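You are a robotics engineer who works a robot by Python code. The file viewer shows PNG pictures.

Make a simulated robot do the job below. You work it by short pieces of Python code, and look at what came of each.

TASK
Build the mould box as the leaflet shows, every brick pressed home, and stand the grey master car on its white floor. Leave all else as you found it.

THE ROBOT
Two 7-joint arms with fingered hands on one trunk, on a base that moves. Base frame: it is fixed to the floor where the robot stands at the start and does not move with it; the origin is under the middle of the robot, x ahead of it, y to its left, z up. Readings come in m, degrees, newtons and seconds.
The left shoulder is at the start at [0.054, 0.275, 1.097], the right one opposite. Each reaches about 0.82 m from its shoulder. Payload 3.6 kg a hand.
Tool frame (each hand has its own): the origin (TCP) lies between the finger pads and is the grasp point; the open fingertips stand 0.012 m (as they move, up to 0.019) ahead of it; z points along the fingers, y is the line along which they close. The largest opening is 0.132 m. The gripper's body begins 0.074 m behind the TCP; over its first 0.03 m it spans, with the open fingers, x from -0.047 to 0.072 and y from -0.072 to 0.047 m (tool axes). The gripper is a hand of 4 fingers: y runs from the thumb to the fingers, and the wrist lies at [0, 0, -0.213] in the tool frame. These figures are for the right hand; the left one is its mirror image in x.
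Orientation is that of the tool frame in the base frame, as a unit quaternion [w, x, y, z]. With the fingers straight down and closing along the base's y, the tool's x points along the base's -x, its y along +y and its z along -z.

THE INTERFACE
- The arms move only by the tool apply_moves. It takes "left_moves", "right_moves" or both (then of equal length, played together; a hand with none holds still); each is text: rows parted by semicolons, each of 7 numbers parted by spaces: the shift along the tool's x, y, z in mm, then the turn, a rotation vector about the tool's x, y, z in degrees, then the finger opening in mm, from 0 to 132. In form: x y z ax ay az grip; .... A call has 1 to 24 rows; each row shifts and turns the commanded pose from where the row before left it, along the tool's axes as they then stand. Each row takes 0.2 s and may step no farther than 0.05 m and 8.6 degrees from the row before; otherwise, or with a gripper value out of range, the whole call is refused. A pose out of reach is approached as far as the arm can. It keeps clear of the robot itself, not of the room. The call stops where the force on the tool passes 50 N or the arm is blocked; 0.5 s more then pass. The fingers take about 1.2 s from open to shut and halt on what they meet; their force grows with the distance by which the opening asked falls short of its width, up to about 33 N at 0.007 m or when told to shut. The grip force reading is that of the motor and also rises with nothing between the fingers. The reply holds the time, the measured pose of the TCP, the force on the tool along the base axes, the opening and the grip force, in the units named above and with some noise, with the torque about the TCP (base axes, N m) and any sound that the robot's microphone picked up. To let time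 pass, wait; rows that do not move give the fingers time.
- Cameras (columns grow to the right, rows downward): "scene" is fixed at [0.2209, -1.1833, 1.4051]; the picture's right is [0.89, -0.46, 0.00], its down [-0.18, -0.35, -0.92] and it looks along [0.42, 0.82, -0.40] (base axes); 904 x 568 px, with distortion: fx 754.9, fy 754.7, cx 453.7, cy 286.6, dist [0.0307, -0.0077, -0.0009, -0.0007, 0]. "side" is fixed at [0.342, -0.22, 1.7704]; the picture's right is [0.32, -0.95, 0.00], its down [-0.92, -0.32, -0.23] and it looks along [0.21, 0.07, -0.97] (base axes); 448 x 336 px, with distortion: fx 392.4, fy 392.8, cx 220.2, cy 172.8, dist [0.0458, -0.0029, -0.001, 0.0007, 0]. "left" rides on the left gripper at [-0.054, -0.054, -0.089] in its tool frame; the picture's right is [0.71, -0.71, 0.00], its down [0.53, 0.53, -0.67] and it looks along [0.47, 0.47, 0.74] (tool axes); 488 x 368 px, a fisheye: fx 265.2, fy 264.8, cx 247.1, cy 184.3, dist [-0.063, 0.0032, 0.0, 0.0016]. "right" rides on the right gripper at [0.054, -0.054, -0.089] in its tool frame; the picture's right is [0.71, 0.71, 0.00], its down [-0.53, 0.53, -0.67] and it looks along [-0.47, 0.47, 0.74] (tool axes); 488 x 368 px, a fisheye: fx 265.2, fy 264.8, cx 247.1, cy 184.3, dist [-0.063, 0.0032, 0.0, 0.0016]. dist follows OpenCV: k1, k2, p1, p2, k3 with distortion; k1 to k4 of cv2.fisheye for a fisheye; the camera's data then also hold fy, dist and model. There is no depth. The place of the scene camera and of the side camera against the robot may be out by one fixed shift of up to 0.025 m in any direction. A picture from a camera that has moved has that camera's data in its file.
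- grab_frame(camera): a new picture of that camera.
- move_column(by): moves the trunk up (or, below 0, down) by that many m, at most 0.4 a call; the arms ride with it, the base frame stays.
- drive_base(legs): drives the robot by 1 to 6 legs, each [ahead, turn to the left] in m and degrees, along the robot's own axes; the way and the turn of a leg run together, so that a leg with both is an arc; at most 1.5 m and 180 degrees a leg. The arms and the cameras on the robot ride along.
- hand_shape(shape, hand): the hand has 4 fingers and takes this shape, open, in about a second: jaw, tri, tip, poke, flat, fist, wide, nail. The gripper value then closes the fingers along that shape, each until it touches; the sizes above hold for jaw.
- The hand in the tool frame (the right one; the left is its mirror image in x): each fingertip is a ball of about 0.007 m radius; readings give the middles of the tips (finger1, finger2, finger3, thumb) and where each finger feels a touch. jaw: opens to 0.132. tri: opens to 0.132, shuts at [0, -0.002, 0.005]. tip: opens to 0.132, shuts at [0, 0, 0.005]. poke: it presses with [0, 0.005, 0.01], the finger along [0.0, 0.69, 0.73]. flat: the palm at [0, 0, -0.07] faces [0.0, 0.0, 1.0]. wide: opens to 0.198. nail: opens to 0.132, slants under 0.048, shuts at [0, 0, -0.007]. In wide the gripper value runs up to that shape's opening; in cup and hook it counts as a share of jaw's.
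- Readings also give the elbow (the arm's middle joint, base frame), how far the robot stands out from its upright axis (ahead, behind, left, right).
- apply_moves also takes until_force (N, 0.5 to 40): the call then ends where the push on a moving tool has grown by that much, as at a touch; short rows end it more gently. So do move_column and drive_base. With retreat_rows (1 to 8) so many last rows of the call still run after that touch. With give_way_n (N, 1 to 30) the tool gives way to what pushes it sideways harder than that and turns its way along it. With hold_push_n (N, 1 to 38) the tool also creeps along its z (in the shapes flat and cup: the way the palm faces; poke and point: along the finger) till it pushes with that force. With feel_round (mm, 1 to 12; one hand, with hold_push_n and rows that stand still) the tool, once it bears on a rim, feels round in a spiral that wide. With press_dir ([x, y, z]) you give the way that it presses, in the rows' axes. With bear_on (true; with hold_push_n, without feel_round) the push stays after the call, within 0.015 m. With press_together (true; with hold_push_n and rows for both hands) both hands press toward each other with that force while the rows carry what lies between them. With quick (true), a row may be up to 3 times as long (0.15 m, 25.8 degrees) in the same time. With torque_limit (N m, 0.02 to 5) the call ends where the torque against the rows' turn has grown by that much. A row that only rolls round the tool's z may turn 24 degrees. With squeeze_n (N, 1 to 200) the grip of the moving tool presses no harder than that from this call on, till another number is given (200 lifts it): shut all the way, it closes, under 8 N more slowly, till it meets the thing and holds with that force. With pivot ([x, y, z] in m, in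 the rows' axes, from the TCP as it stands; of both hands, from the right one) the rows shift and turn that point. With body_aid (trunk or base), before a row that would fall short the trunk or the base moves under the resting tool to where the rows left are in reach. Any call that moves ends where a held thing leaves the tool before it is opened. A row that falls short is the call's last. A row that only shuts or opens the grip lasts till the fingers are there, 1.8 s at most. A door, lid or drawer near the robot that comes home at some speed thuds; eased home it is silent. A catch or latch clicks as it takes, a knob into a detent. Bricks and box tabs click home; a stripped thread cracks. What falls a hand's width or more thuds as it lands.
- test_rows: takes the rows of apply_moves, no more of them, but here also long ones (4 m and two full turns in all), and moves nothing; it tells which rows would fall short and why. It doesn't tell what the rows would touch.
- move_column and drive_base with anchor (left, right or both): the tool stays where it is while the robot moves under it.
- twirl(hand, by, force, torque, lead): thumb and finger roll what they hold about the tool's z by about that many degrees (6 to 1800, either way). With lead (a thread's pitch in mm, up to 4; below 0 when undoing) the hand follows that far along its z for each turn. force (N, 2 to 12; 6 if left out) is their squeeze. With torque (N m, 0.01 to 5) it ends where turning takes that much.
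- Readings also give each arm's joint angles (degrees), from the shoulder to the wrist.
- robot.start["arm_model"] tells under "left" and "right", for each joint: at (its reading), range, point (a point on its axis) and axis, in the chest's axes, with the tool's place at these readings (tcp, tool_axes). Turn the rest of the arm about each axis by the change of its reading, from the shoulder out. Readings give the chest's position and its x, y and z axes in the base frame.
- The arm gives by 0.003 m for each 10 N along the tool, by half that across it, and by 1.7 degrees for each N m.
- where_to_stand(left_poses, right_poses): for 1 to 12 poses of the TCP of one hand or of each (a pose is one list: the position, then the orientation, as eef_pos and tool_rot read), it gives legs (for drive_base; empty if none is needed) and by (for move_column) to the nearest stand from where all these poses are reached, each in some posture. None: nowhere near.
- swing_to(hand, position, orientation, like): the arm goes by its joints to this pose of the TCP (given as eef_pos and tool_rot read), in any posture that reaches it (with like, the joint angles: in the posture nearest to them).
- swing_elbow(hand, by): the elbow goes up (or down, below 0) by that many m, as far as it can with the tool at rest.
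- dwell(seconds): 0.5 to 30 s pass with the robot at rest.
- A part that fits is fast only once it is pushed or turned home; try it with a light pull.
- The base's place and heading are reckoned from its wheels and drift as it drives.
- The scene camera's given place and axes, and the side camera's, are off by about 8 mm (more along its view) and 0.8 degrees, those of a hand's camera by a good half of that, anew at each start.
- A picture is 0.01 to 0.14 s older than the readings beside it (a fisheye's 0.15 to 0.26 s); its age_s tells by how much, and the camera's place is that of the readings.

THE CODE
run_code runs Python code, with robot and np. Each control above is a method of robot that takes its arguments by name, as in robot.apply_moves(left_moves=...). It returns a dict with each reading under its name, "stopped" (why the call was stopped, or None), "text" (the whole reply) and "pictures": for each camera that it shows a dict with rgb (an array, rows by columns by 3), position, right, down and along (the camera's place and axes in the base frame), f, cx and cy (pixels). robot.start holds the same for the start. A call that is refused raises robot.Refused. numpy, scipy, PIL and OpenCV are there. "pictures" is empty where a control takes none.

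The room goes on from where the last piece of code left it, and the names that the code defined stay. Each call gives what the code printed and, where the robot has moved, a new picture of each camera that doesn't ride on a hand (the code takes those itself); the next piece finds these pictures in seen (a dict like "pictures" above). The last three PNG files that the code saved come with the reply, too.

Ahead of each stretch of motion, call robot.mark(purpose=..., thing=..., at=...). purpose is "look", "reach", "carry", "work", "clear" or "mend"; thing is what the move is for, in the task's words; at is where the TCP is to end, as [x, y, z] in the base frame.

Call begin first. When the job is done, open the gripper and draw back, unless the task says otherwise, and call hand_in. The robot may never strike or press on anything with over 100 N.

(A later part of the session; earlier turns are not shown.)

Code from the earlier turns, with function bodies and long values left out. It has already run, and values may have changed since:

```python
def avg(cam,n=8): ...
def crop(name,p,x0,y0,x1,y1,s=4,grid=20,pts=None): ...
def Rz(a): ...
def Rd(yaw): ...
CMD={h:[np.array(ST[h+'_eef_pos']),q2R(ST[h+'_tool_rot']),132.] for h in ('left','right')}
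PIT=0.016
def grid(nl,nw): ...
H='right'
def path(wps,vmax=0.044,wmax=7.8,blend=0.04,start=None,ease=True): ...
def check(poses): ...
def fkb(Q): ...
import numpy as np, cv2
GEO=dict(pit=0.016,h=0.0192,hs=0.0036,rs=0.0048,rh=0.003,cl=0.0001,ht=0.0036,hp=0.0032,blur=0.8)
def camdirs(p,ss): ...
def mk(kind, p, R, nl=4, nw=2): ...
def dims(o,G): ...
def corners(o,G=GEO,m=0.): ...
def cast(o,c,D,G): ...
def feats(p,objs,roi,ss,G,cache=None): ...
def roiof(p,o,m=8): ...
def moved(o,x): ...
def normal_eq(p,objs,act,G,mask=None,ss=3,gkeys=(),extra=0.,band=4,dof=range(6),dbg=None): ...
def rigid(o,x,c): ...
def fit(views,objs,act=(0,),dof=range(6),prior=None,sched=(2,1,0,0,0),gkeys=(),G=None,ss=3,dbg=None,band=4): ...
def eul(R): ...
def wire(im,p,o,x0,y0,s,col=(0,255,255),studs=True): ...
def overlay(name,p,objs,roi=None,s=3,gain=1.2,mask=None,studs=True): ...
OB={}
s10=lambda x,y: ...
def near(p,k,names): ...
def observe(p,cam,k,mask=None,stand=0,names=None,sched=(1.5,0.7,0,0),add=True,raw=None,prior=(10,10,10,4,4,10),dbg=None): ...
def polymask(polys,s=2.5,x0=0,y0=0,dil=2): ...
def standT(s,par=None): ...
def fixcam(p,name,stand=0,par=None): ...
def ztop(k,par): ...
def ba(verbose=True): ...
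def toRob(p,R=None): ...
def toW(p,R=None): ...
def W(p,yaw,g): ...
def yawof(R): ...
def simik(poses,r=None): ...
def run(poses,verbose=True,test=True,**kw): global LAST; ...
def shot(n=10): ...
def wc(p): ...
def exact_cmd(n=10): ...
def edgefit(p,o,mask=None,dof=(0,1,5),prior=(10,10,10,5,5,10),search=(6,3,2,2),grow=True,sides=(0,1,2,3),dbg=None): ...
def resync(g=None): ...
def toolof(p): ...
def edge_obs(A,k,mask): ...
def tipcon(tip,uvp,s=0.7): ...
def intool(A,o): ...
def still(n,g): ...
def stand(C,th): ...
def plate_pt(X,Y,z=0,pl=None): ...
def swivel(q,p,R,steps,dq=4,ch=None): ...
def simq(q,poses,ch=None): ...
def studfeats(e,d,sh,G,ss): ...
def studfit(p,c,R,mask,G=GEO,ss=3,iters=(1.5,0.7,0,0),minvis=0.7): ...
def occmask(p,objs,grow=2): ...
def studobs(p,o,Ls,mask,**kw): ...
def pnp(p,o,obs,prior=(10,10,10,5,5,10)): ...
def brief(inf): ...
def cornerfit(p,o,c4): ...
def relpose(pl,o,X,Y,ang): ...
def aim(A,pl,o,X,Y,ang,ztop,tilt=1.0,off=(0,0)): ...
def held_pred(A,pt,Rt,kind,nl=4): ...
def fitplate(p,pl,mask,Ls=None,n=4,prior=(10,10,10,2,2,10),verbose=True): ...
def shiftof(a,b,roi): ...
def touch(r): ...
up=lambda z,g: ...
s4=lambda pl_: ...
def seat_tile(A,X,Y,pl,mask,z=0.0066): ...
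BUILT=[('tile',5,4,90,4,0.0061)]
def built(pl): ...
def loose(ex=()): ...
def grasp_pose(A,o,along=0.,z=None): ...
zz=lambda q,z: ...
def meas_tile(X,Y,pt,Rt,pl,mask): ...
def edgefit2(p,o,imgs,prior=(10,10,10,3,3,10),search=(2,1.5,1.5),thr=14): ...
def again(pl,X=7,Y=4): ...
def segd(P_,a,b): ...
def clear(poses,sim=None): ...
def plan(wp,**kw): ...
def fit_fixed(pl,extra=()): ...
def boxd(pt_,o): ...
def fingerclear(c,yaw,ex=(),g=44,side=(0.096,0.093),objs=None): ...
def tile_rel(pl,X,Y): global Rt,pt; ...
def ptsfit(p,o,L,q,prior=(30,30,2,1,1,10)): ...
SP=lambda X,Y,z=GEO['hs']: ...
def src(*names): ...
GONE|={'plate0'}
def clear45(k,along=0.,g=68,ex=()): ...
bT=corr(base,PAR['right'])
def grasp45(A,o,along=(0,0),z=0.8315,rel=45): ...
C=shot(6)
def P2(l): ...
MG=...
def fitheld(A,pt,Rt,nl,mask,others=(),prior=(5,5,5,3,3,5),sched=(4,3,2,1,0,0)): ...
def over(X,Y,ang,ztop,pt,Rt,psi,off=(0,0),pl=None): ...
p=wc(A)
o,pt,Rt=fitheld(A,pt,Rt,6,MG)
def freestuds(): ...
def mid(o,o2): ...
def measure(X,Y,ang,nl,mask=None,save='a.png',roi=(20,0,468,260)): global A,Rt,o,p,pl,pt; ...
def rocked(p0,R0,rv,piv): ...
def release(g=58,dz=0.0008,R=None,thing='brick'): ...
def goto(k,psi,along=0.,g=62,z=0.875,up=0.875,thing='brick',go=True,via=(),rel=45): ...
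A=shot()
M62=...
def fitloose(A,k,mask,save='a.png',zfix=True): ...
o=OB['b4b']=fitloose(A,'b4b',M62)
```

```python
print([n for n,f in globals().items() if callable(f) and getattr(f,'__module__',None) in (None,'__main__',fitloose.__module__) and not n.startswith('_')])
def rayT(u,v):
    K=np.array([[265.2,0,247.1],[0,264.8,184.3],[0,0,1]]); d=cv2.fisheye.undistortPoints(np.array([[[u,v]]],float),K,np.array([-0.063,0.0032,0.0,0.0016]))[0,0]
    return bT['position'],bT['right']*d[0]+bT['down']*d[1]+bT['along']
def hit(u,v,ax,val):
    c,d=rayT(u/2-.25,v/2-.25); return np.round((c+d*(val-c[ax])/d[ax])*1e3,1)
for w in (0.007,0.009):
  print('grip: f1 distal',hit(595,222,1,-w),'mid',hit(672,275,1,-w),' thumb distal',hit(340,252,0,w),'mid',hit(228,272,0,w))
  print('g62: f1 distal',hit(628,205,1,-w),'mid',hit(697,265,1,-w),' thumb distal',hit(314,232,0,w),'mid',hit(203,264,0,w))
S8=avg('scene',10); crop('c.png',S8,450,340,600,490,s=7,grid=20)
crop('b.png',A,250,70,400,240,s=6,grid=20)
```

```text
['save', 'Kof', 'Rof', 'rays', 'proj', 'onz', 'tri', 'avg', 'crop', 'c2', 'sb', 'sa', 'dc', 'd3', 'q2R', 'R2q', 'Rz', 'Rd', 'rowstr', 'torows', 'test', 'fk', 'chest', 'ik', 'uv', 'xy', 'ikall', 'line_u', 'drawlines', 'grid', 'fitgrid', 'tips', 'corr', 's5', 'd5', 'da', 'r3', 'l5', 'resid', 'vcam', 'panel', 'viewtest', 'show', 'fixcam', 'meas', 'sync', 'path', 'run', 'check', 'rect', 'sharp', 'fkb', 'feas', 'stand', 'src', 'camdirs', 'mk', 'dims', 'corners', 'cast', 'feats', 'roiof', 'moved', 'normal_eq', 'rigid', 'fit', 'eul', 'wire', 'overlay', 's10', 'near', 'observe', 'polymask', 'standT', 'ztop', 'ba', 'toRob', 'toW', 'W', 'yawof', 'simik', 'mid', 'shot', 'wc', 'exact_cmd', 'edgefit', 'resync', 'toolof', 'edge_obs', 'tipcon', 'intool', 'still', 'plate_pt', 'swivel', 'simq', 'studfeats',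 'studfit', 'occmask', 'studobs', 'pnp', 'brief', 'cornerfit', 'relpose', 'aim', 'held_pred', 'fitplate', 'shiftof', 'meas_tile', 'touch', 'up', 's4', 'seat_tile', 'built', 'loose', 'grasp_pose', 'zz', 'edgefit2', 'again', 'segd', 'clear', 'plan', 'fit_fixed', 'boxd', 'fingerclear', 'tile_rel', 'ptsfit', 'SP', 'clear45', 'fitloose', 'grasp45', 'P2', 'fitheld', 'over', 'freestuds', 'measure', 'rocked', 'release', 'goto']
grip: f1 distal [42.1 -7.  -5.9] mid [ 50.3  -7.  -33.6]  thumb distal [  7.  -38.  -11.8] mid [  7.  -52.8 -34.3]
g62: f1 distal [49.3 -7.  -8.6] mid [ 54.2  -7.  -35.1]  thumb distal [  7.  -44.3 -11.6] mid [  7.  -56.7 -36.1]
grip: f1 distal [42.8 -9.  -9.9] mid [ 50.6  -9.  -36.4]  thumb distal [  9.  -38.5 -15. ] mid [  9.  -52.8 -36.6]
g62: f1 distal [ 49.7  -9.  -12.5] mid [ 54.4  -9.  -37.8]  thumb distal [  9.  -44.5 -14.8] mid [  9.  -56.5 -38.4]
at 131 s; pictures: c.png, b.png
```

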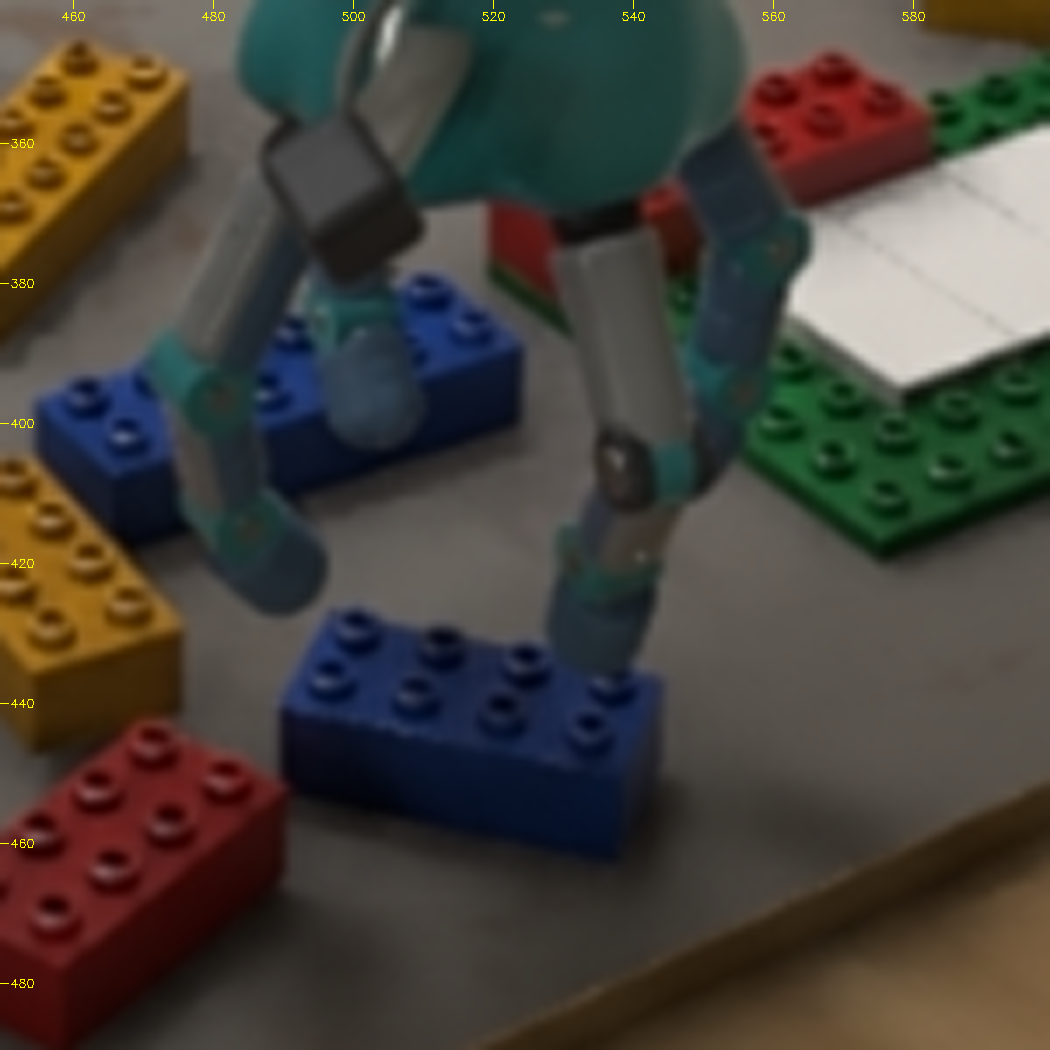

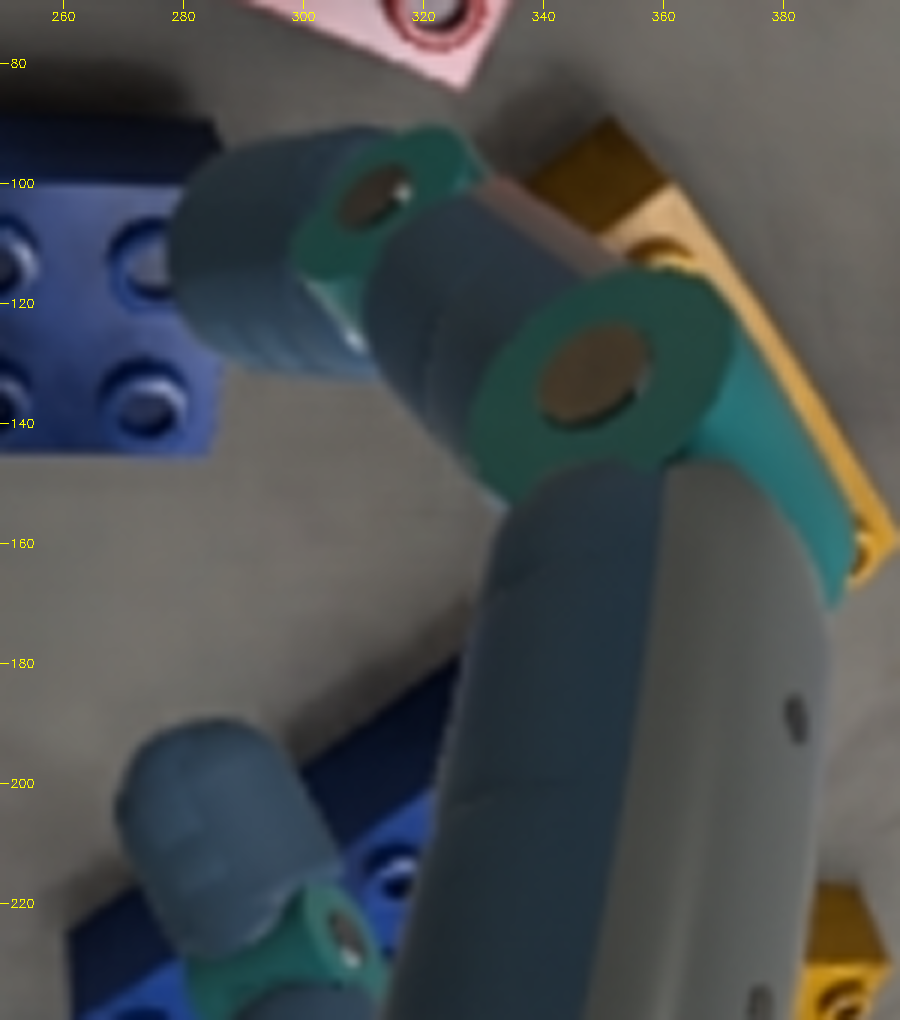

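```python
def d3box(P,o):
    a,b,h=dims(o,GEO); l=o['R'].inv().apply(P-o['p'])
    def sd(l,c,e): 
        d=np.abs(l-c)-e; return np.linalg.norm(np.maximum(d,0),axis=-1)+np.minimum(d.max(-1),0)
    d=sd(l,np.array([0,0,-h/2]),np.array([a,b,h/2]))
    if o['kind']!='tile': d=np.minimum(d,sd(l,np.array([0,0,0.0017]),np.array([a-.0033,b-.0033,0.0017])))
    return d
def fingers(rad):
    out={}
    for nm,d in (('f1',[1,0]),('f2',[0,1]),('f3',[-1,0]),('th',[0,-1])):
        k=np.array([[rad,0.0047],[rad+np.interp(rad,[.026,.038,.073],[.0155,.0115,.002]),np.interp(rad,[.026,.038,.073],[-.0095,-.0115,-.015])],[np.interp(rad,[.026,.038,.073],[.052,.056,.066]),-.037]])
        t=np.linspace(0,2,17); rz=np.stack([np.interp(t,[0,1,2],k[:,j]) for j in (0,1)],1)
        out[nm]=np.c_[rz[:,:1]*d,rz[:,1]]
    return out
def gaps(c,yaw,rad,objs,r=0.008):
    R=Rd(yaw); out=[]
    for nm,P in fingers(rad).items():
        Pw=R.apply(P)+c; ds={k:d3box(Pw,o).min()-r for k,o in objs.items()}; k=min(ds,key=ds.get); out.append((nm,k,round(float(ds[k])*1e3,1)))
    return sorted(out,key=lambda t:t[2])
def pickgaps(k,along=0.,g=62,z=0.8315,lat=0.,ex=()):
    o=OB[k]; c=zz(o['p']+o['R'].apply([along,lat,0]),z-0.8295+0.8292)
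    return gaps(c,eul(o['R'])[2]+45,g/2000+.007,{n:dict(q,p=zz(q['p'],0.8292)) for n,q in OB.items() if n not in GONE and n not in (k,'plate')+tuple(ex)})[:2]
for al in (0,0.003,0.005):
    for g in (62,58): print(al,g,pickgaps('b4b',al,g))
print(dims(OB['b4b'],GEO))
```

```text
0 62 [('f1', 'r4d', -1.3), ('f2', 'y4b', 33.1)]
0 58 [('f1', 'r4d', -0.1), ('f2', 'y4b', 33.3)]
0.003 62 [('f1', 'r4d', -0.5), ('f2', 'y4b', 35.4)]
0.003 58 [('f1', 'r4d', 0.7), ('f2', 'y4b', 35.6)]
0.005 62 [('f1', 'r4d', 0.1), ('f2', 'y4b', 36.9)]
0.005 58 [('f1', 'r4d', 1.2), ('f2', 'y4b', 37.1)]
(0.0318, 0.0158, 0.0192)
at 131 s; pictures: none, as the robot has not moved
```

```python
print(pickgaps('b4b',0.003,62,z=0.8325,lat=0.0025))
def pick(k,along=0.,lat=0.,z=0.8325,thing='brick',mask=None):
    global pt,Rt,o,C,p
    o=OB[k]; q,R=grasp45(A,o,o['R'].apply([along,lat,0])[:2],z); p0,_,g=CMD[H]
    robot.mark(purpose='reach',thing=thing,at=list(map(float,q)))
    ps=[(zz(q,p0[2]-0.016),R,g),(zz(q,z+0.012),R,g),(zz(q,z+0.003),R,g),(q,R,g)]
    r=run(ps,verbose=False); print(r['stopped'],r['right_eef_pos'],r['right_wrist_force'],touch(r))
    if r['short'] or r['right_wrist_force'][2]>3: print('touched on the way down'); return False
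    r=run(still(1,0),verbose=False); print(r['right_opening'],r['right_grip_force'],r['right_wrist_force'],r['right_fingertips'],touch(r))
    C=shot(8); p=wc(C); pt,Rt=intool(C,o); ax=Rt.apply([1,0,0]); ax[2]=0
    pt=np.r_[(ax*(pt@ax))[:2],z-0.8315]; o,pt,Rt=fitheld(C,pt,Rt,o['nl'],MG if mask is None else mask,sched=(5,4,3,2,1,0,0)); GONE.add(k)
    overlay('a.png',p,[o],roi=(100,60,380,240),s=3,mask=MG if mask is None else mask); return True
pick('b4b',0.003,0.0025,thing='blue 2x4 brick')
```

```text
[('f1', 'r4d', 2.1), ('f2', 'y4b', 37.1)]
None [0.6751, -0.5156, 0.832] [-0.9, -0.3, 0.2] []
0.043 32.8 [-0.1, 0.5, 0.6] [[0.0269, -0.0001, 0.0041], [-0.0007, 0.0269, 0.0042], [-0.0299, 0.0, 0.0052], [-0.0002, -0.0276, 0.0047]] ['right_touch: [[0.0252, 0.0024, 0.0077], [0.0028, 0.0266, 0.0079], [-0.0258, -0.0039, 0.0048], [-0.0029, -0.0247, 0.0049]]']
held [1.46 1.96 2.03] [ -0.94   0.71 135.86] {'sd': array([0.08, 0.09, 0.13, 0.23, 0.25, 0.16]), 'last': array([ 0.03,  0.05, -0.02, -0.11, -0.1 ,  0.06]), 'tot': array([ 0.45,  0.02, -1.03, -0.21,  1.11,  0.94]), 'err': [14.6]}
at 133 s; pictures: scene, side, a.png
```

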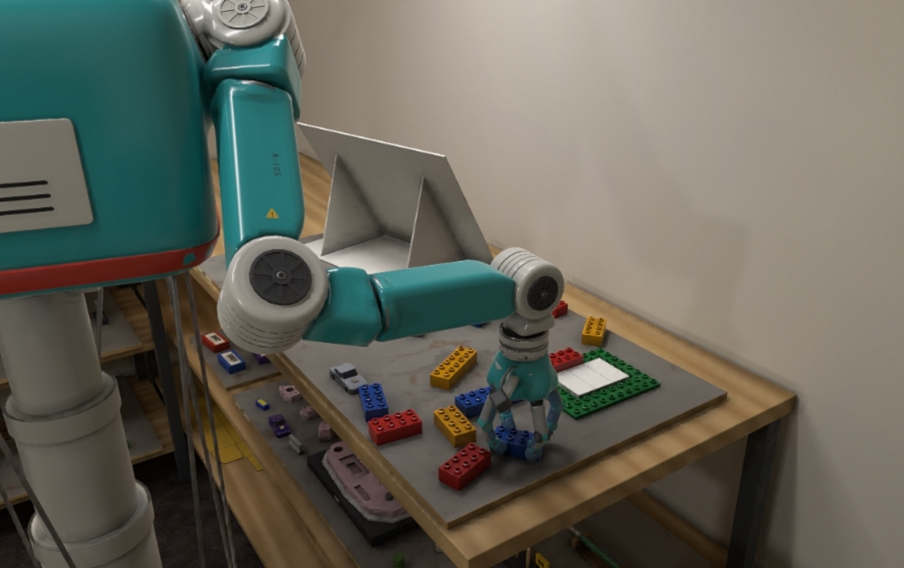

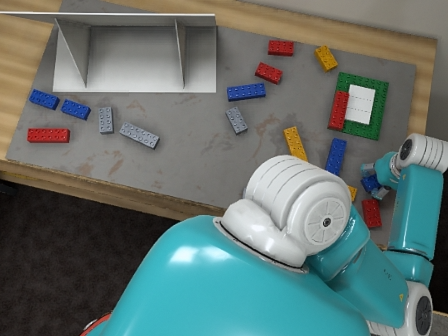

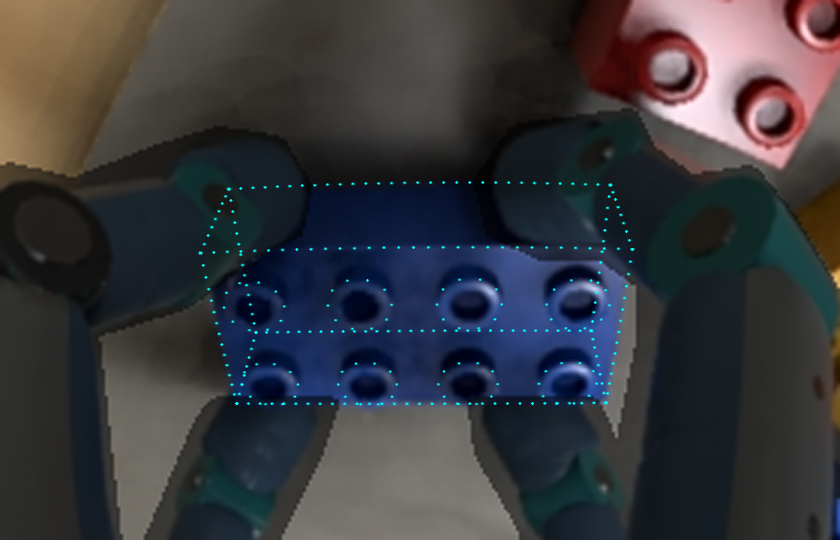

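```python
def carry(X,Y,ang,zb,psi,off=(0,0),thing='brick',up=None,via=(),go=True):
    """to a hover with the brick's bottom zb over the plate"""
    q,R=over(X,Y,ang,zb+0.0192,pt,Rt,psi,off); p0,R0,_=CMD[H]
    ztop=max([z for k,_,_,_,_,z in BUILT])+0.0034
    up=up or max(0.8168+ztop+0.0192+0.014,0.872,q[2]+0.006); first=(p0+[0,0,0.016],R0,0)
    ps=[first]+path([(zz(p0,up),R0,0)]+list(via)+[(zz(q,up),R,0),(q,R,0)],blend=0.02,vmax=0.04,start=first); sim=simik(ps); Qs=np.array([s[0] for s in sim])
    print(len(ps),'rows;',check(ps),'; stand',clear(ps,sim),'; joints',np.round(Qs.min(0)),np.round(Qs.max(0)),'end',np.round(Qs[-1]),'yaw',round(yawof(R),1))
    if go:
        robot.mark(purpose='carry',thing=thing,at=list(map(float,q))); r=run(ps); print(r['right_fingertips'],touch(r))
    return ps
OB['plate']=mk('plate',[0.840,-0.4285,0.8168],Rz(4.1),10,8); pl=OB['plate']
ps=carry(8,7,0,0.027,49,off=(0.0015,0.0005),thing='blue 2x4 brick')
A=shot(); p=wc(A)
o,pt,Rt=fitheld(A,pt,Rt,4,MG)
overlay('a.png',p,[o,pl]+built(pl),s=2.5,mask=MG)
```

```text
10 rows; every row is in reach ; stand (np.float64(0.275), 'fore', 9) ; joints [ -54.   -4.   53.   78. -134.   88.   64.] [ -36.   38.   67.  110. -129.   92.   98.] end [ -36.   38.   53.   78. -129.   88.   64.] yaw 49.0
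{'stopped': None, 'time': 135.9, 'right_eef_pos': [0.8971, -0.3697, 0.8648], 'right_tool_rot': [0.001, -0.414, 0.91, 0.001], 'right_wrist_force': [0.8, 0.7, -0.5], 'right_wrist_torque': [-0.01, 0.01, 0.03], 'right_opening': 0.044, 'right_grip_force': 33.0, 'right_joint angles': [-36.3, 37.9, 52.7, 78.0, -128.3, 87.9, 64.5], 'right_elbow': [0.6239, -0.4629, 1.1063], 'robot x, y, heading': [0.1718, -0.251, 81.8]}
["right joints allow a turn about the tool's z of: [130.0, -240.0]", 'stops so far: 1']
[[0.0269, -0.0001, 0.0041], [-0.0007, 0.0269, 0.0042], [-0.029, 0.0003, 0.0039], [0.0004, -0.0249, 0.0042]] ['right_touch: [[0.0255, 0.0039, 0.0095], [0.0028, 0.0258, 0.0099], [-0.0265, -0.0029, 0.0062], [-0.0028, -0.0225, 0.0038]]']
held [1.79 3.4  1.42] [ -1.47  -0.76 135.33] {'sd': array([0.04, 0.12, 0.14, 0.24, 0.22, 0.18]), 'last': array([ 0.01, -0.13,  0.2 , -0.36, -0.01,  0.08]), 'tot': array([-1.3 ,  0.71,  0.61, -0.45, -1.48, -0.57]), 'err': [19.2]}
at 136 s; pictures: scene, side, a.png
```

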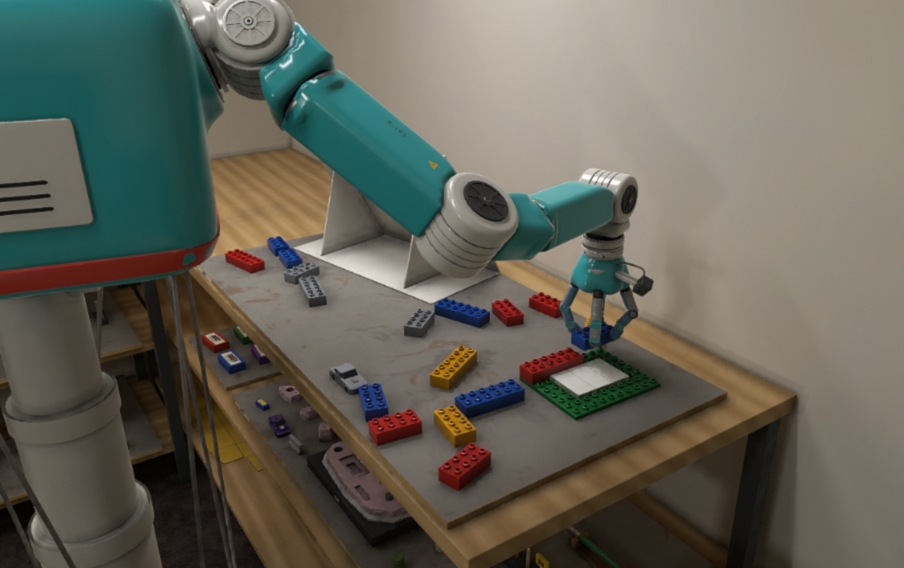

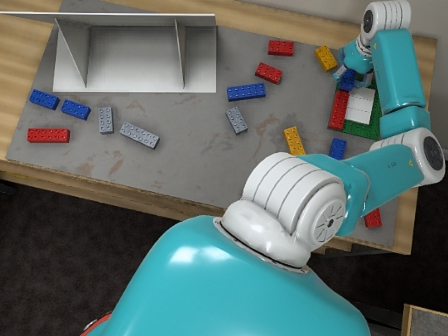

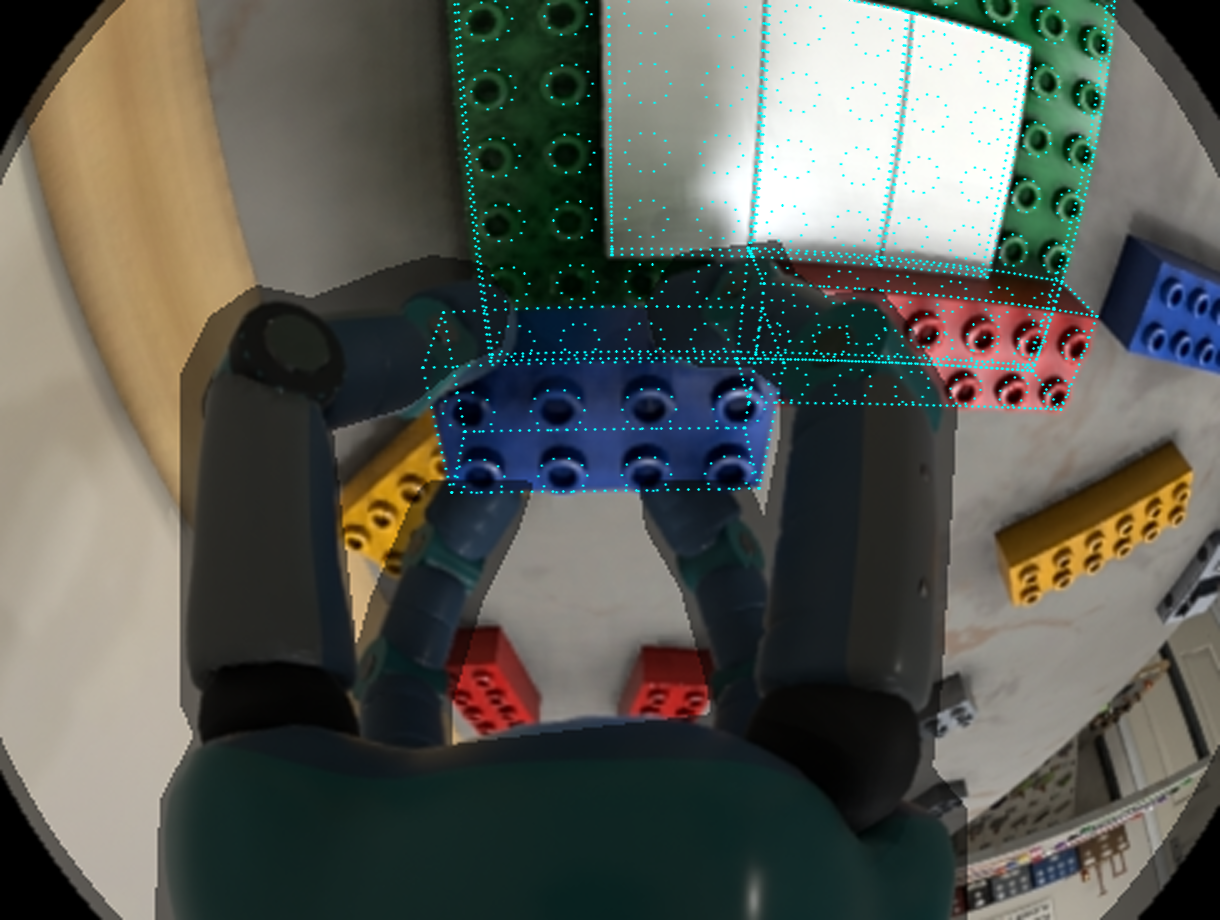

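```python
def height(X,Y):
    h=(0,'plate')
    for k,x,y,a,nl,z in BUILT:
        if abs(X-x)<(nl/2 if a==0 else 1) and abs(Y-y)<(1 if a==0 else nl/2) and z>h[0]: h=(z,k)
    return h
def visible(P,c,objs):
    t=np.linspace(0.006,0.12,40)[:,None]; d=(c-P)/np.linalg.norm(c-P); Q=P+d*t
    for o in objs:
        a,b,h=dims(o,GEO); l=o['R'].inv().apply(Q-o['p'])
        if ((np.abs(l[:,0])<a+.001)&(np.abs(l[:,1])<b+.001)&(l[:,2]<0.0005)&(l[:,2]>-h)).any(): return False
    return True
def topstuds(p,pl,extra=()):
    Ls=[]; ob=[b for b in built(pl) if b['kind']=='brick']+list(extra)
    for l in grid(10,8):
        z,k=height(l[0]/PIT+5,l[1]/PIT+4)
        if k=='tile': continue
        l=np.r_[l[:2],z]
        if all(visible(pl['R'].apply(l+[dx,dy,0.003])+pl['p'],p['position'],ob) for dx,dy in((.005,0),(-.005,0),(0,.005),(0,-.005))): Ls.append(l)
    return np.array(Ls)
m=MG|occmask(p,[o]); Ls=topstuds(p,pl); print(len(Ls))
pl1,inf=fitplate(p,pl,m,Ls,prior=(5,5,5,1,1,5))
pl2,inf=fitplate(p,pl,m,Ls[Ls[:,2]==0],prior=(5,5,5,1,1,5))
print(relpose(pl1,o,8,7,0),relpose(pl2,o,8,7,0))
def placegaps(X,Y,ang,ztop,psi,rad=0.027,pl_=None):
    pl_=pl_ or pl; q,R=toW(*over(X,Y,ang,ztop,pt,Rt,psi,pl=pl_))
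    objs={n:dict(b,p=zz(b['p'],0.8302)) for n,b in OB.items() if n not in GONE and n!='plate'}; objs.update({'B%d'%i:b for i,b in enumerate(built(dict(pl_,p=zz(pl_['p'],0.8168),R=Rz(eul(pl_['R'])[2]))))})
    return gaps(q,yawof(R),rad,objs)
print(placegaps(8,7,0,0.0192,49),placegaps(8,7,0,0.0192,49,0.033))
```

```text
56
plate [ 0.8412 -0.4285  0.8189] [-0.3688  0.1668  4.2306] {'tot': array([-0.  ,  0.  ,  0.05, -0.01, -0.03, -0.  ]), 'n': 25, 'med': np.float64(0.19), 'sd': array([0.04, 0.03, 0.09, 0.1 , 0.1 , 0.03])}
plate [ 0.8412 -0.4285  0.8189] [-0.3198  0.2582  4.233 ] {'tot': array([ 0.01, -0.  ,  0.04, -0.02, -0.03,  0.01]), 'n': 19, 'med': np.float64(0.16), 'sd': array([0.04, 0.04, 0.1 , 0.15, 0.11, 0.03])}
(array([ 0.2155,  1.1037, 45.6402]), array([-1.1642, -0.9829, -0.6352])) (array([ 0.1177,  1.1101, 45.7255]), array([-1.2127, -1.0746, -0.6387]))
[('f1', 'B1', 1.8), ('f2', 'B3', 6.4), ('f3', 'y4a', 7.3), ('th', 'B1', 16.9)] [('f1', 'B1', 1.8), ('f3', 'y4a', 4.1), ('f2', 'B3', 5.6), ('th', 'B1', 20.8)]
at 136 s; pictures: none, as the robot has not moved
```

```python
def measure(X,Y,ang,nl,mask=None,save='a.png',roi=(20,0,468,260),sched=(2,1,0,0,0)):
    global A,p,o,pl,pt,Rt
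    mask=MG if mask is None else mask
    A=shot(); p=wc(A)
    o=held_pred(A,pt,Rt,'brick',nl)
    pl,inf=fitplate(p,pl,mask|occmask(p,[o]),topstuds(p,pl),prior=(5,5,5,1,1,5),verbose=False)
    os_,i1=fit([(p,mask)],[o]+built(pl)+[pl],act=(0,),prior=(5,5,5,3,3,5),sched=sched); o=os_[0]
    try:
        obs=studobs(p,o,grid(nl,2),mask); o2,inf2=pnp(p,o,obs,(5,5,5,2,2,5))
    except Exception as e: o2=o; inf2={'n':0,'med':9}
    a,b=relpose(pl,o,X,Y,ang),relpose(pl,o2,X,Y,ang); o=mid(o,o2); pt,Rt=intool(A,o)
    print('plate',np.round(pl['p'],4),np.round(eul(pl['R']),2),'n',inf['n'],'med',inf['med'],'| held',np.round(pt*1e3,1),'err',i1['err'])
    print('rel',np.round(np.r_[a],2),np.round(np.r_[b],2),inf2['n'],round(inf2['med'],2))
    if save: overlay(save,p,[o,pl]+built(pl),roi=roi,s=2.5,mask=mask)
def lower(X,Y,ang,zb,off,thing,tilt=0.6,guard=6):
    q,R=aim(A,pl,o,X,Y,ang,0.0192+zb,tilt=tilt,off=off); p0=CMD[H][0]; n=max(int(np.ceil((p0[2]-q[2])/0.012)),1)
    robot.mark(purpose='carry',thing=thing,at=list(map(float,q)))
    ps=[(zz(q,p0[2]-0.002),R,0)]+[(zz(q,p0[2]-0.002+(q[2]-p0[2]+0.002)*(i+1)/n),R,0) for i in range(n)]
    r=run(ps,until_force=guard,verbose=False); print(r['stopped'],r['right_eef_pos'],'cmd',np.round(q,4),r['right_wrist_force'],r['right_wrist_torque'])
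    if r['short']: resync(0)
    return r
pl=pl1; measure(8,7,0,4,save=None)
r=lower(8,7,0,0.0048,(0.0013,0.0005),'blue 2x4 brick')
measure(8,7,0,4)
```

```text
plate [ 0.8412 -0.4285  0.8189] [-0.38  0.15  4.23] n 25 med 0.17249831348397424 | held [1.8 3.4 1.2] err [19.2]
rel [ 0.23  1.07 45.73 -1.14 -0.96 -0.6 ] [ 0.17  1.13 45.93 -0.9  -0.42 -0.08] 7 0.14
None [0.8988, -0.3699, 0.8429] cmd [ 0.8983 -0.3695  0.8432] [0.0, 0.1, -0.5] [-0.03, -0.01, 0.0]
plate [ 0.8401 -0.4266  0.8158] [-0.46  0.05  4.3 ] n 24 med 0.24306348215572038 | held [1.9 3.3 1.1] err [18.9]
rel [ 1.22 -0.46 24.01 -0.71 -0.44 -0.49] [ 1.21 -0.12 23.93  0.    0.05 -0.02] 7 0.07
at 138 s; pictures: scene, side, a.png
```

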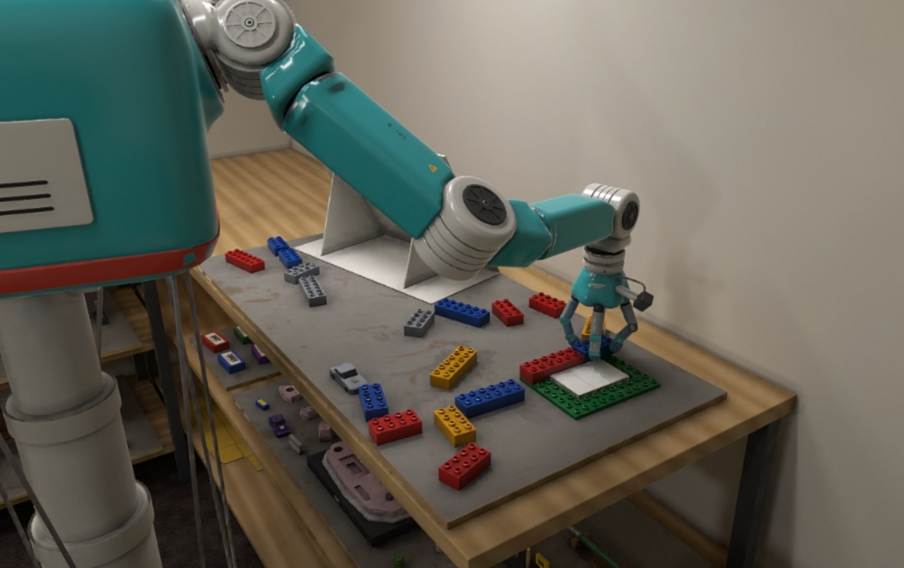

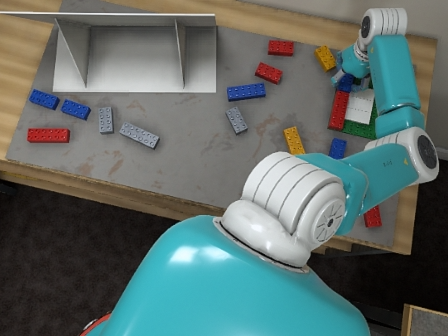

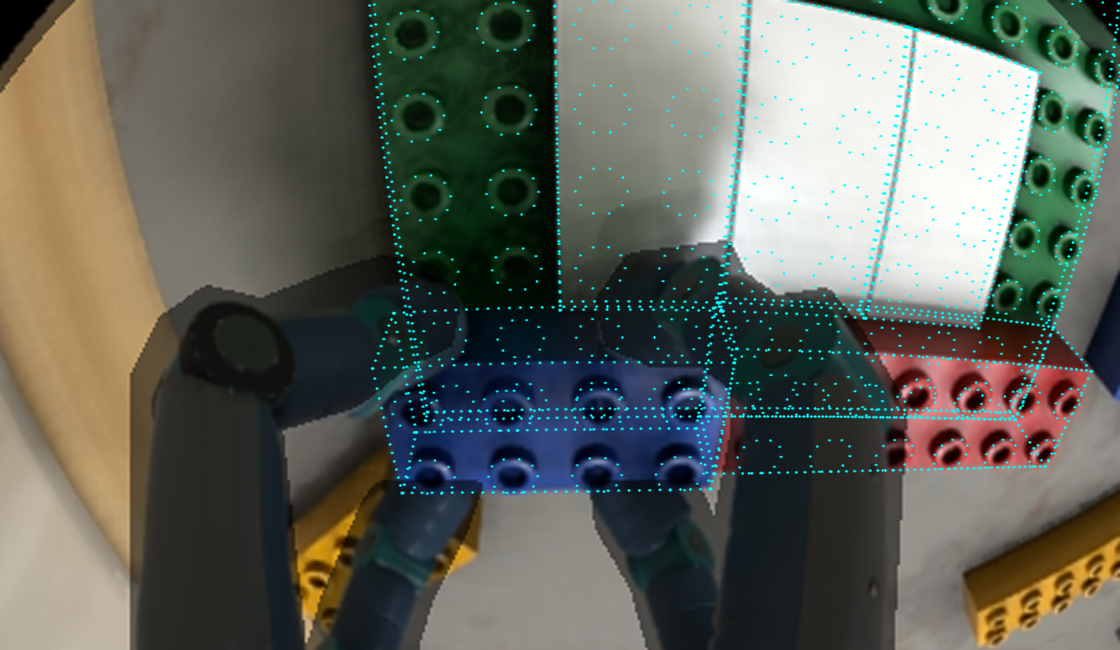

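```python
def cop(r):
    F=np.array(r.get('right_mean force') or r['right_wrist_force']); T=np.array(r['right_wrist_torque']); rz=-(pt[2]+0.0175)
    return np.round(np.array([(rz*F[0]-T[1]),(T[0]+rz*F[1])])/max(F[2],1)*1e3,1)
def brief_r(r): print(r['stopped'],'t',r['time'],r['right_eef_pos'],'cmd',np.round(CMD[H][0],4),'F',r['right_wrist_force'],'T',r['right_wrist_torque'],'cop',cop(r),'brick at',np.round(CMD[H][1].apply(pt)[:2]*1e3,1),[l for l in r['text'].split('\n') if 'heard' in l])
def seat(X,Y,ang,nl,thing,zb=0.,off=(0,0),f=10,mask=None):
    q,R=aim(A,pl,o,X,Y,ang,0.0192+zb+0.0042,tilt=0.3,off=off)
    robot.mark(purpose='work',thing=thing,at=list(map(float,q-[0,0,0.0042])))
    r=run([(q,R,0)],verbose=False) if np.linalg.norm((q-CMD[H][0])[:2])>0.0018 else None
    r=run([(q,R,0)]*2,hold_push_n=3,verbose=False); resync(0)
    r=run(still(3,0),hold_push_n=f,verbose=False); resync(0); brief_r(r)
    measure(X,Y,ang,nl,mask)
seat(8,7,0,4,'blue 2x4 brick')
```

```text
None t 139.6 [0.896, -0.37, 0.8412] cmd [ 0.8964 -0.3697  0.8365] F [-0.1, -0.7, 9.8] T [-0.04, 0.12, -0.04] cop [-13.   -2.1] brick at [-3.8  0.7] []
plate [ 0.8393 -0.4272  0.8169] [-0.37  0.21  4.18] n 23 med 0.15623701986755792 | held [1.9 3.3 1. ] err [18.6]
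rel [-0.1   0.14 21.98 -0.46 -0.59 -0.27] [-0.14  0.24 22.18 -0.04 -0.25  0.15] 7 0.08
at 140 s; pictures: scene, side, a.png
```

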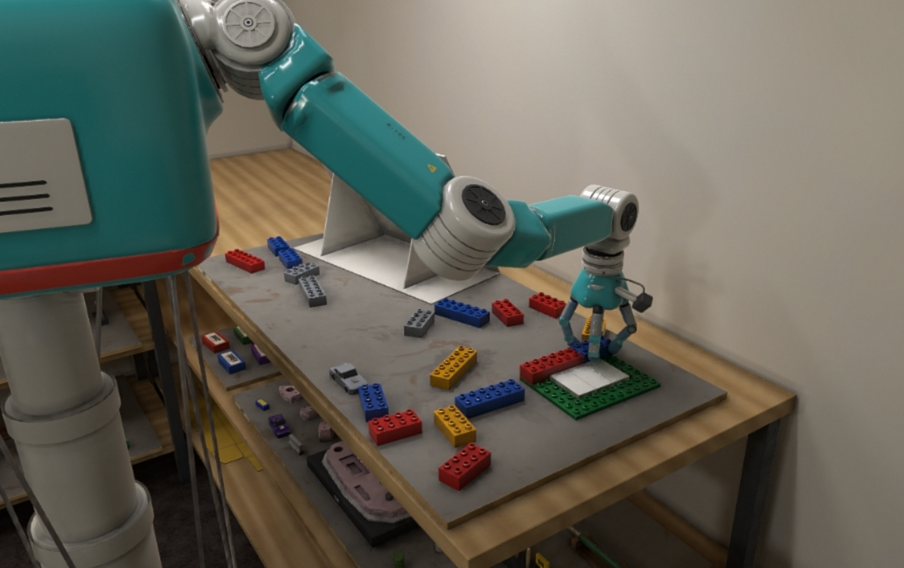

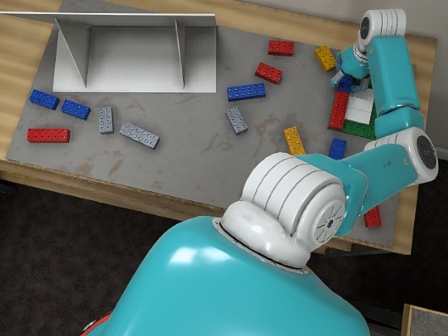

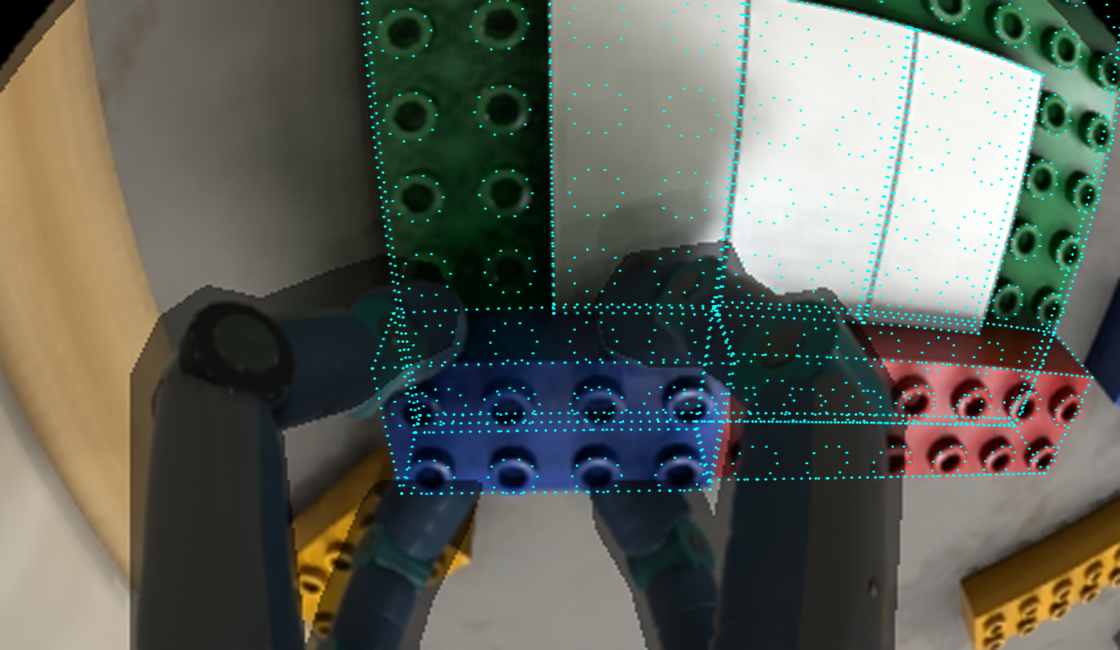

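```python
def press(X,Y,ang,nl,f=38,n=6,mask=None):
    r=run(still(n,0),hold_push_n=f,verbose=False); resync(0); brief_r(r); print(r['right_fingertips'],touch(r)); measure(X,Y,ang,nl,mask); return 'click' in r['text']
press(8,7,0,4,f=35)
```

```text
None t 141.0 [0.8974, -0.3698, 0.8366] cmd [ 0.8961 -0.3693  0.8198] F [-3.2, -4.2, 35.9] T [0.1, 0.34, 0.02] cop [-10.6   6.1] brick at [-3.8  0.7] ['heard: click']
[[0.0269, -0.0001, 0.0041], [0.0004, 0.0268, 0.0037], [-0.0283, -0.0006, 0.004], [0.0004, -0.0249, 0.0042]] ['right_touch: [[0.0262, 0.0029, 0.0102], [0.0032, 0.0267, 0.0098], [-0.0261, -0.0024, 0.0069], [-0.0024, -0.0231, 0.0037]]']
plate [ 0.8409 -0.4283  0.8166] [-0.57  0.04  4.31] n 24 med 0.18551873063740415 | held [2.  3.4 0.2] err [17.8]
rel [ 0.1   0.01 18.69 -0.41  0.12 -0.09] [ 0.1   0.16 18.82 -0.47  0.02  0.15] 6 0.12
at 141 s; pictures: scene, side, a.png
```

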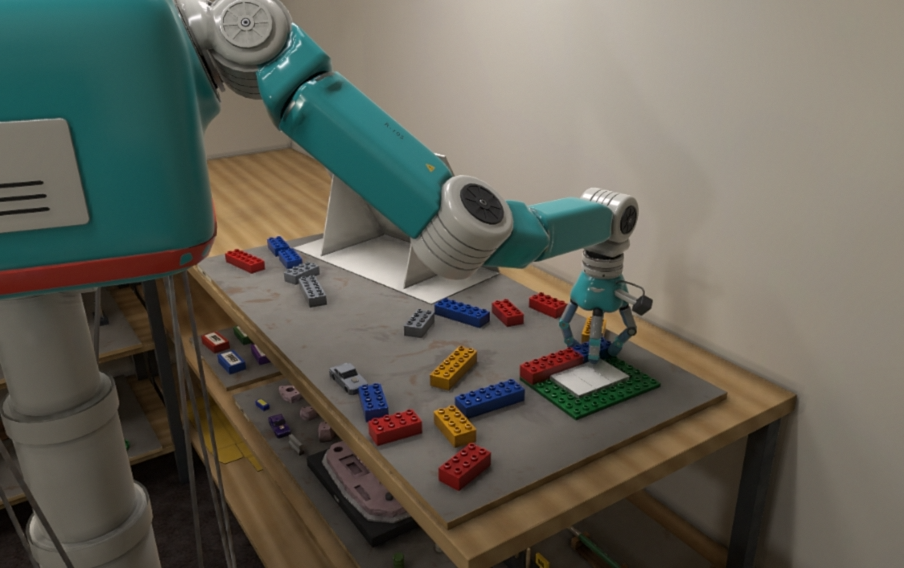

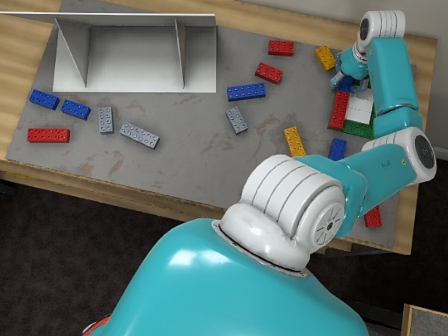

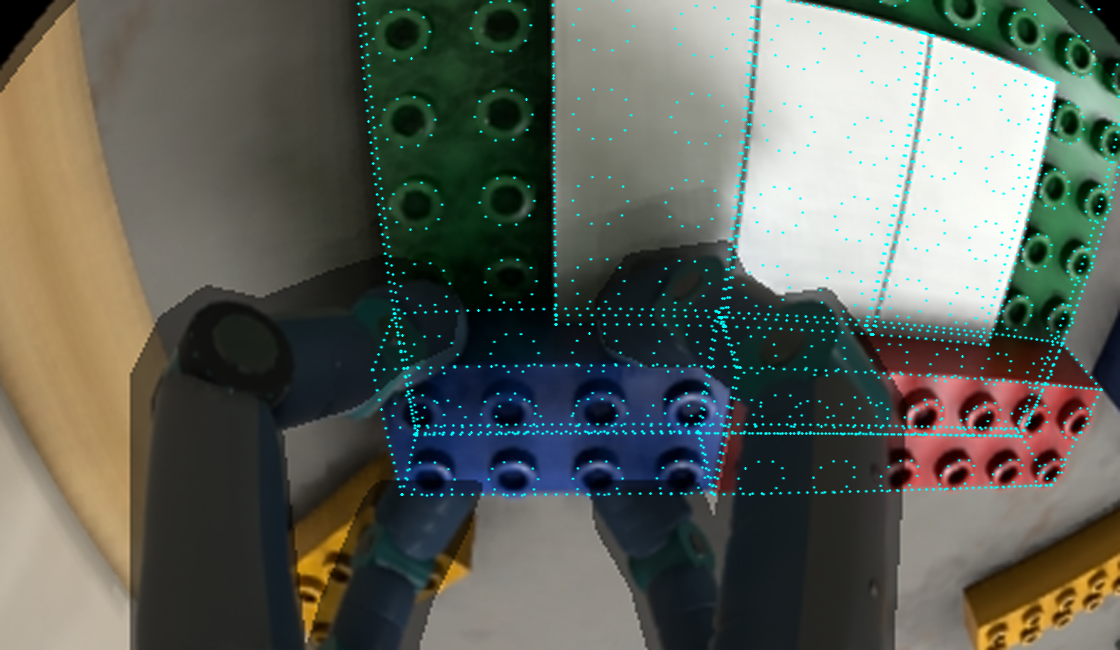

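```python
BUILT.append(('brick',8,7,0,4,0.0192)); OB['plate']=mk('plate',zz(pl['p'],0.8168),Rz(eul(pl['R'])[2]),10,8)
def gapsat(X,Y,ang,ztop,sh,rad,dz=0.0005):
    """sh: TCP shift (mm) along the plate's X,Y from the brick's middle"""
    pl_=OB['plate']; c=plate_pt(X+sh[0]/16,Y+sh[1]/16,ztop+dz,pl_)
    objs={n:dict(b,p=zz(b['p'],0.8302)) for n,b in OB.items() if n not in GONE and n!='plate'}; objs.update({'B%d'%i:b for i,b in enumerate(built(pl_))})
    return gaps(c,eul(pl_['R'])[2]+45,rad,objs)
for s in (0,3,5,7): print(s,gapsat(1,4,90,0.0192,(0,-s),0.027),gapsat(1,4,90,0.0192,(0,-s),0.032)[:2])
print(pickgaps('r4a',0.005))
r=release(thing='blue 2x4 brick')
```

```text
0 [('f3', 'B3', -0.0), ('th', 'B2', 0.9), ('f2', 'B3', 3.7), ('f1', 'B2', 28.4)] [('f3', 'B3', -2.1), ('th', 'B2', 0.9)]
3 [('f3', 'B2', 0.9), ('th', 'B2', 0.9), ('f2', 'B3', 6.1), ('f1', 'B2', 28.4)] [('f3', 'B3', 0.5), ('th', 'B2', 0.9)]
5 [('f3', 'B2', 0.9), ('th', 'B2', 0.9), ('f2', 'B3', 7.7), ('f1', 'B2', 28.4)] [('f3', 'B2', 0.9), ('th', 'B2', 0.9)]
7 [('f3', 'B2', 0.9), ('th', 'B2', 0.9), ('f2', 'B3', 9.4), ('f1', 'B2', 28.4)] [('f3', 'B2', 0.9), ('th', 'B2', 0.9)]
[('f1', 'r4b', 16.2), ('th', 'r4b', 40.6)]
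released None [0.8969, -0.3686, 0.8364] [0.5, 0.9, 1.9] 0.059 [[0.0371, 0.0003, 0.0044], [0.0001, 0.0358, 0.0055], [-0.0359, -0.0001, 0.0053], [-0.0017, -0.0359, 0.0051]] ['right_touch: [[0.0368, -0.0017, 0.013], -, -, -]'] []
at 143 s; pictures: scene, side
```

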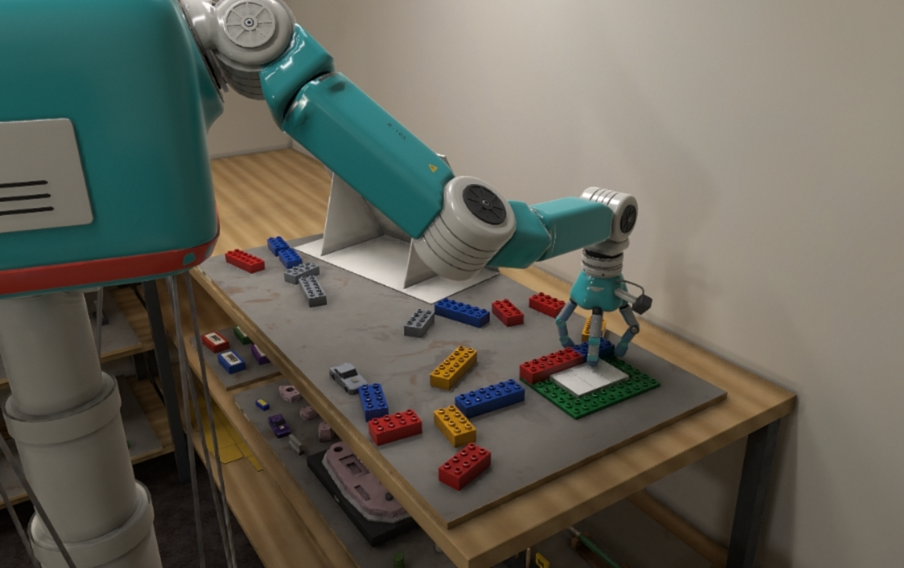

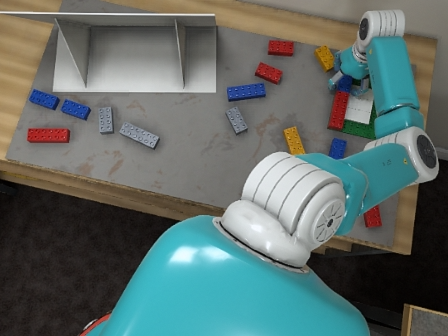

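```python
ps=goto('r4a',55,0.005,thing='red 2x4 brick')
A=shot(); o=OB['r4a']=fitloose(A,'r4a',M62); print(A['tcp'],A['cmd'][0],pickgaps('r4a',0.005))
```

```text
7 rows; every row is in reach ; stand (np.float64(0.112), 'f3', 6) ; joints [ -37.   38.   36.   69. -133.   87.   63.] [ -14.   49.   52.   80. -127.   91.   69.] end [ -14.   49.   36.   69. -133.   91.   69.]
{'stopped': None, 'time': 144.6, 'right_eef_pos': [0.9318, -0.1884, 0.8757], 'right_tool_rot': [-0.001, -0.497, 0.868, 0.0], 'right_wrist_force': [0.4, 0.1, 0.4], 'right_wrist_torque': [-0.01, -0.05, 0.03], 'right_opening': 0.0615, 'right_grip_force': 0.1, 'right_joint angles': [-14.3, 49.4, 36.4, 69.3, -132.1, 90.8, 69.0], 'right_elbow': [0.692, -0.3531, 1.1047], 'robot x, y, heading': [0.1718, -0.251, 81.8]}
["right joints allow a turn about the tool's z of: [120.0, -250.0]", 'stops so far: 1']
[[0.0382, -0.0002, 0.0054], [0.0002, 0.0369, 0.0048], [-0.0376, 0.0003, 0.0046], [-0.0001, -0.0375, 0.0054]]
r4a [ 0.926  -0.1922  0.8293] [  0.    0.  -76.4] shift [ 1.6 -0.6  0. ] last [-0.    0.09 -0.14  0.    0.    0.  ] [15.8]
[ 0.9318 -0.1884  0.8757] [ 0.9321 -0.188   0.875 ] [('f1', 'r4b', 17.7), ('th', 'r4b', 42.1)]
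at 145 s; pictures: scene, side, a.png
```

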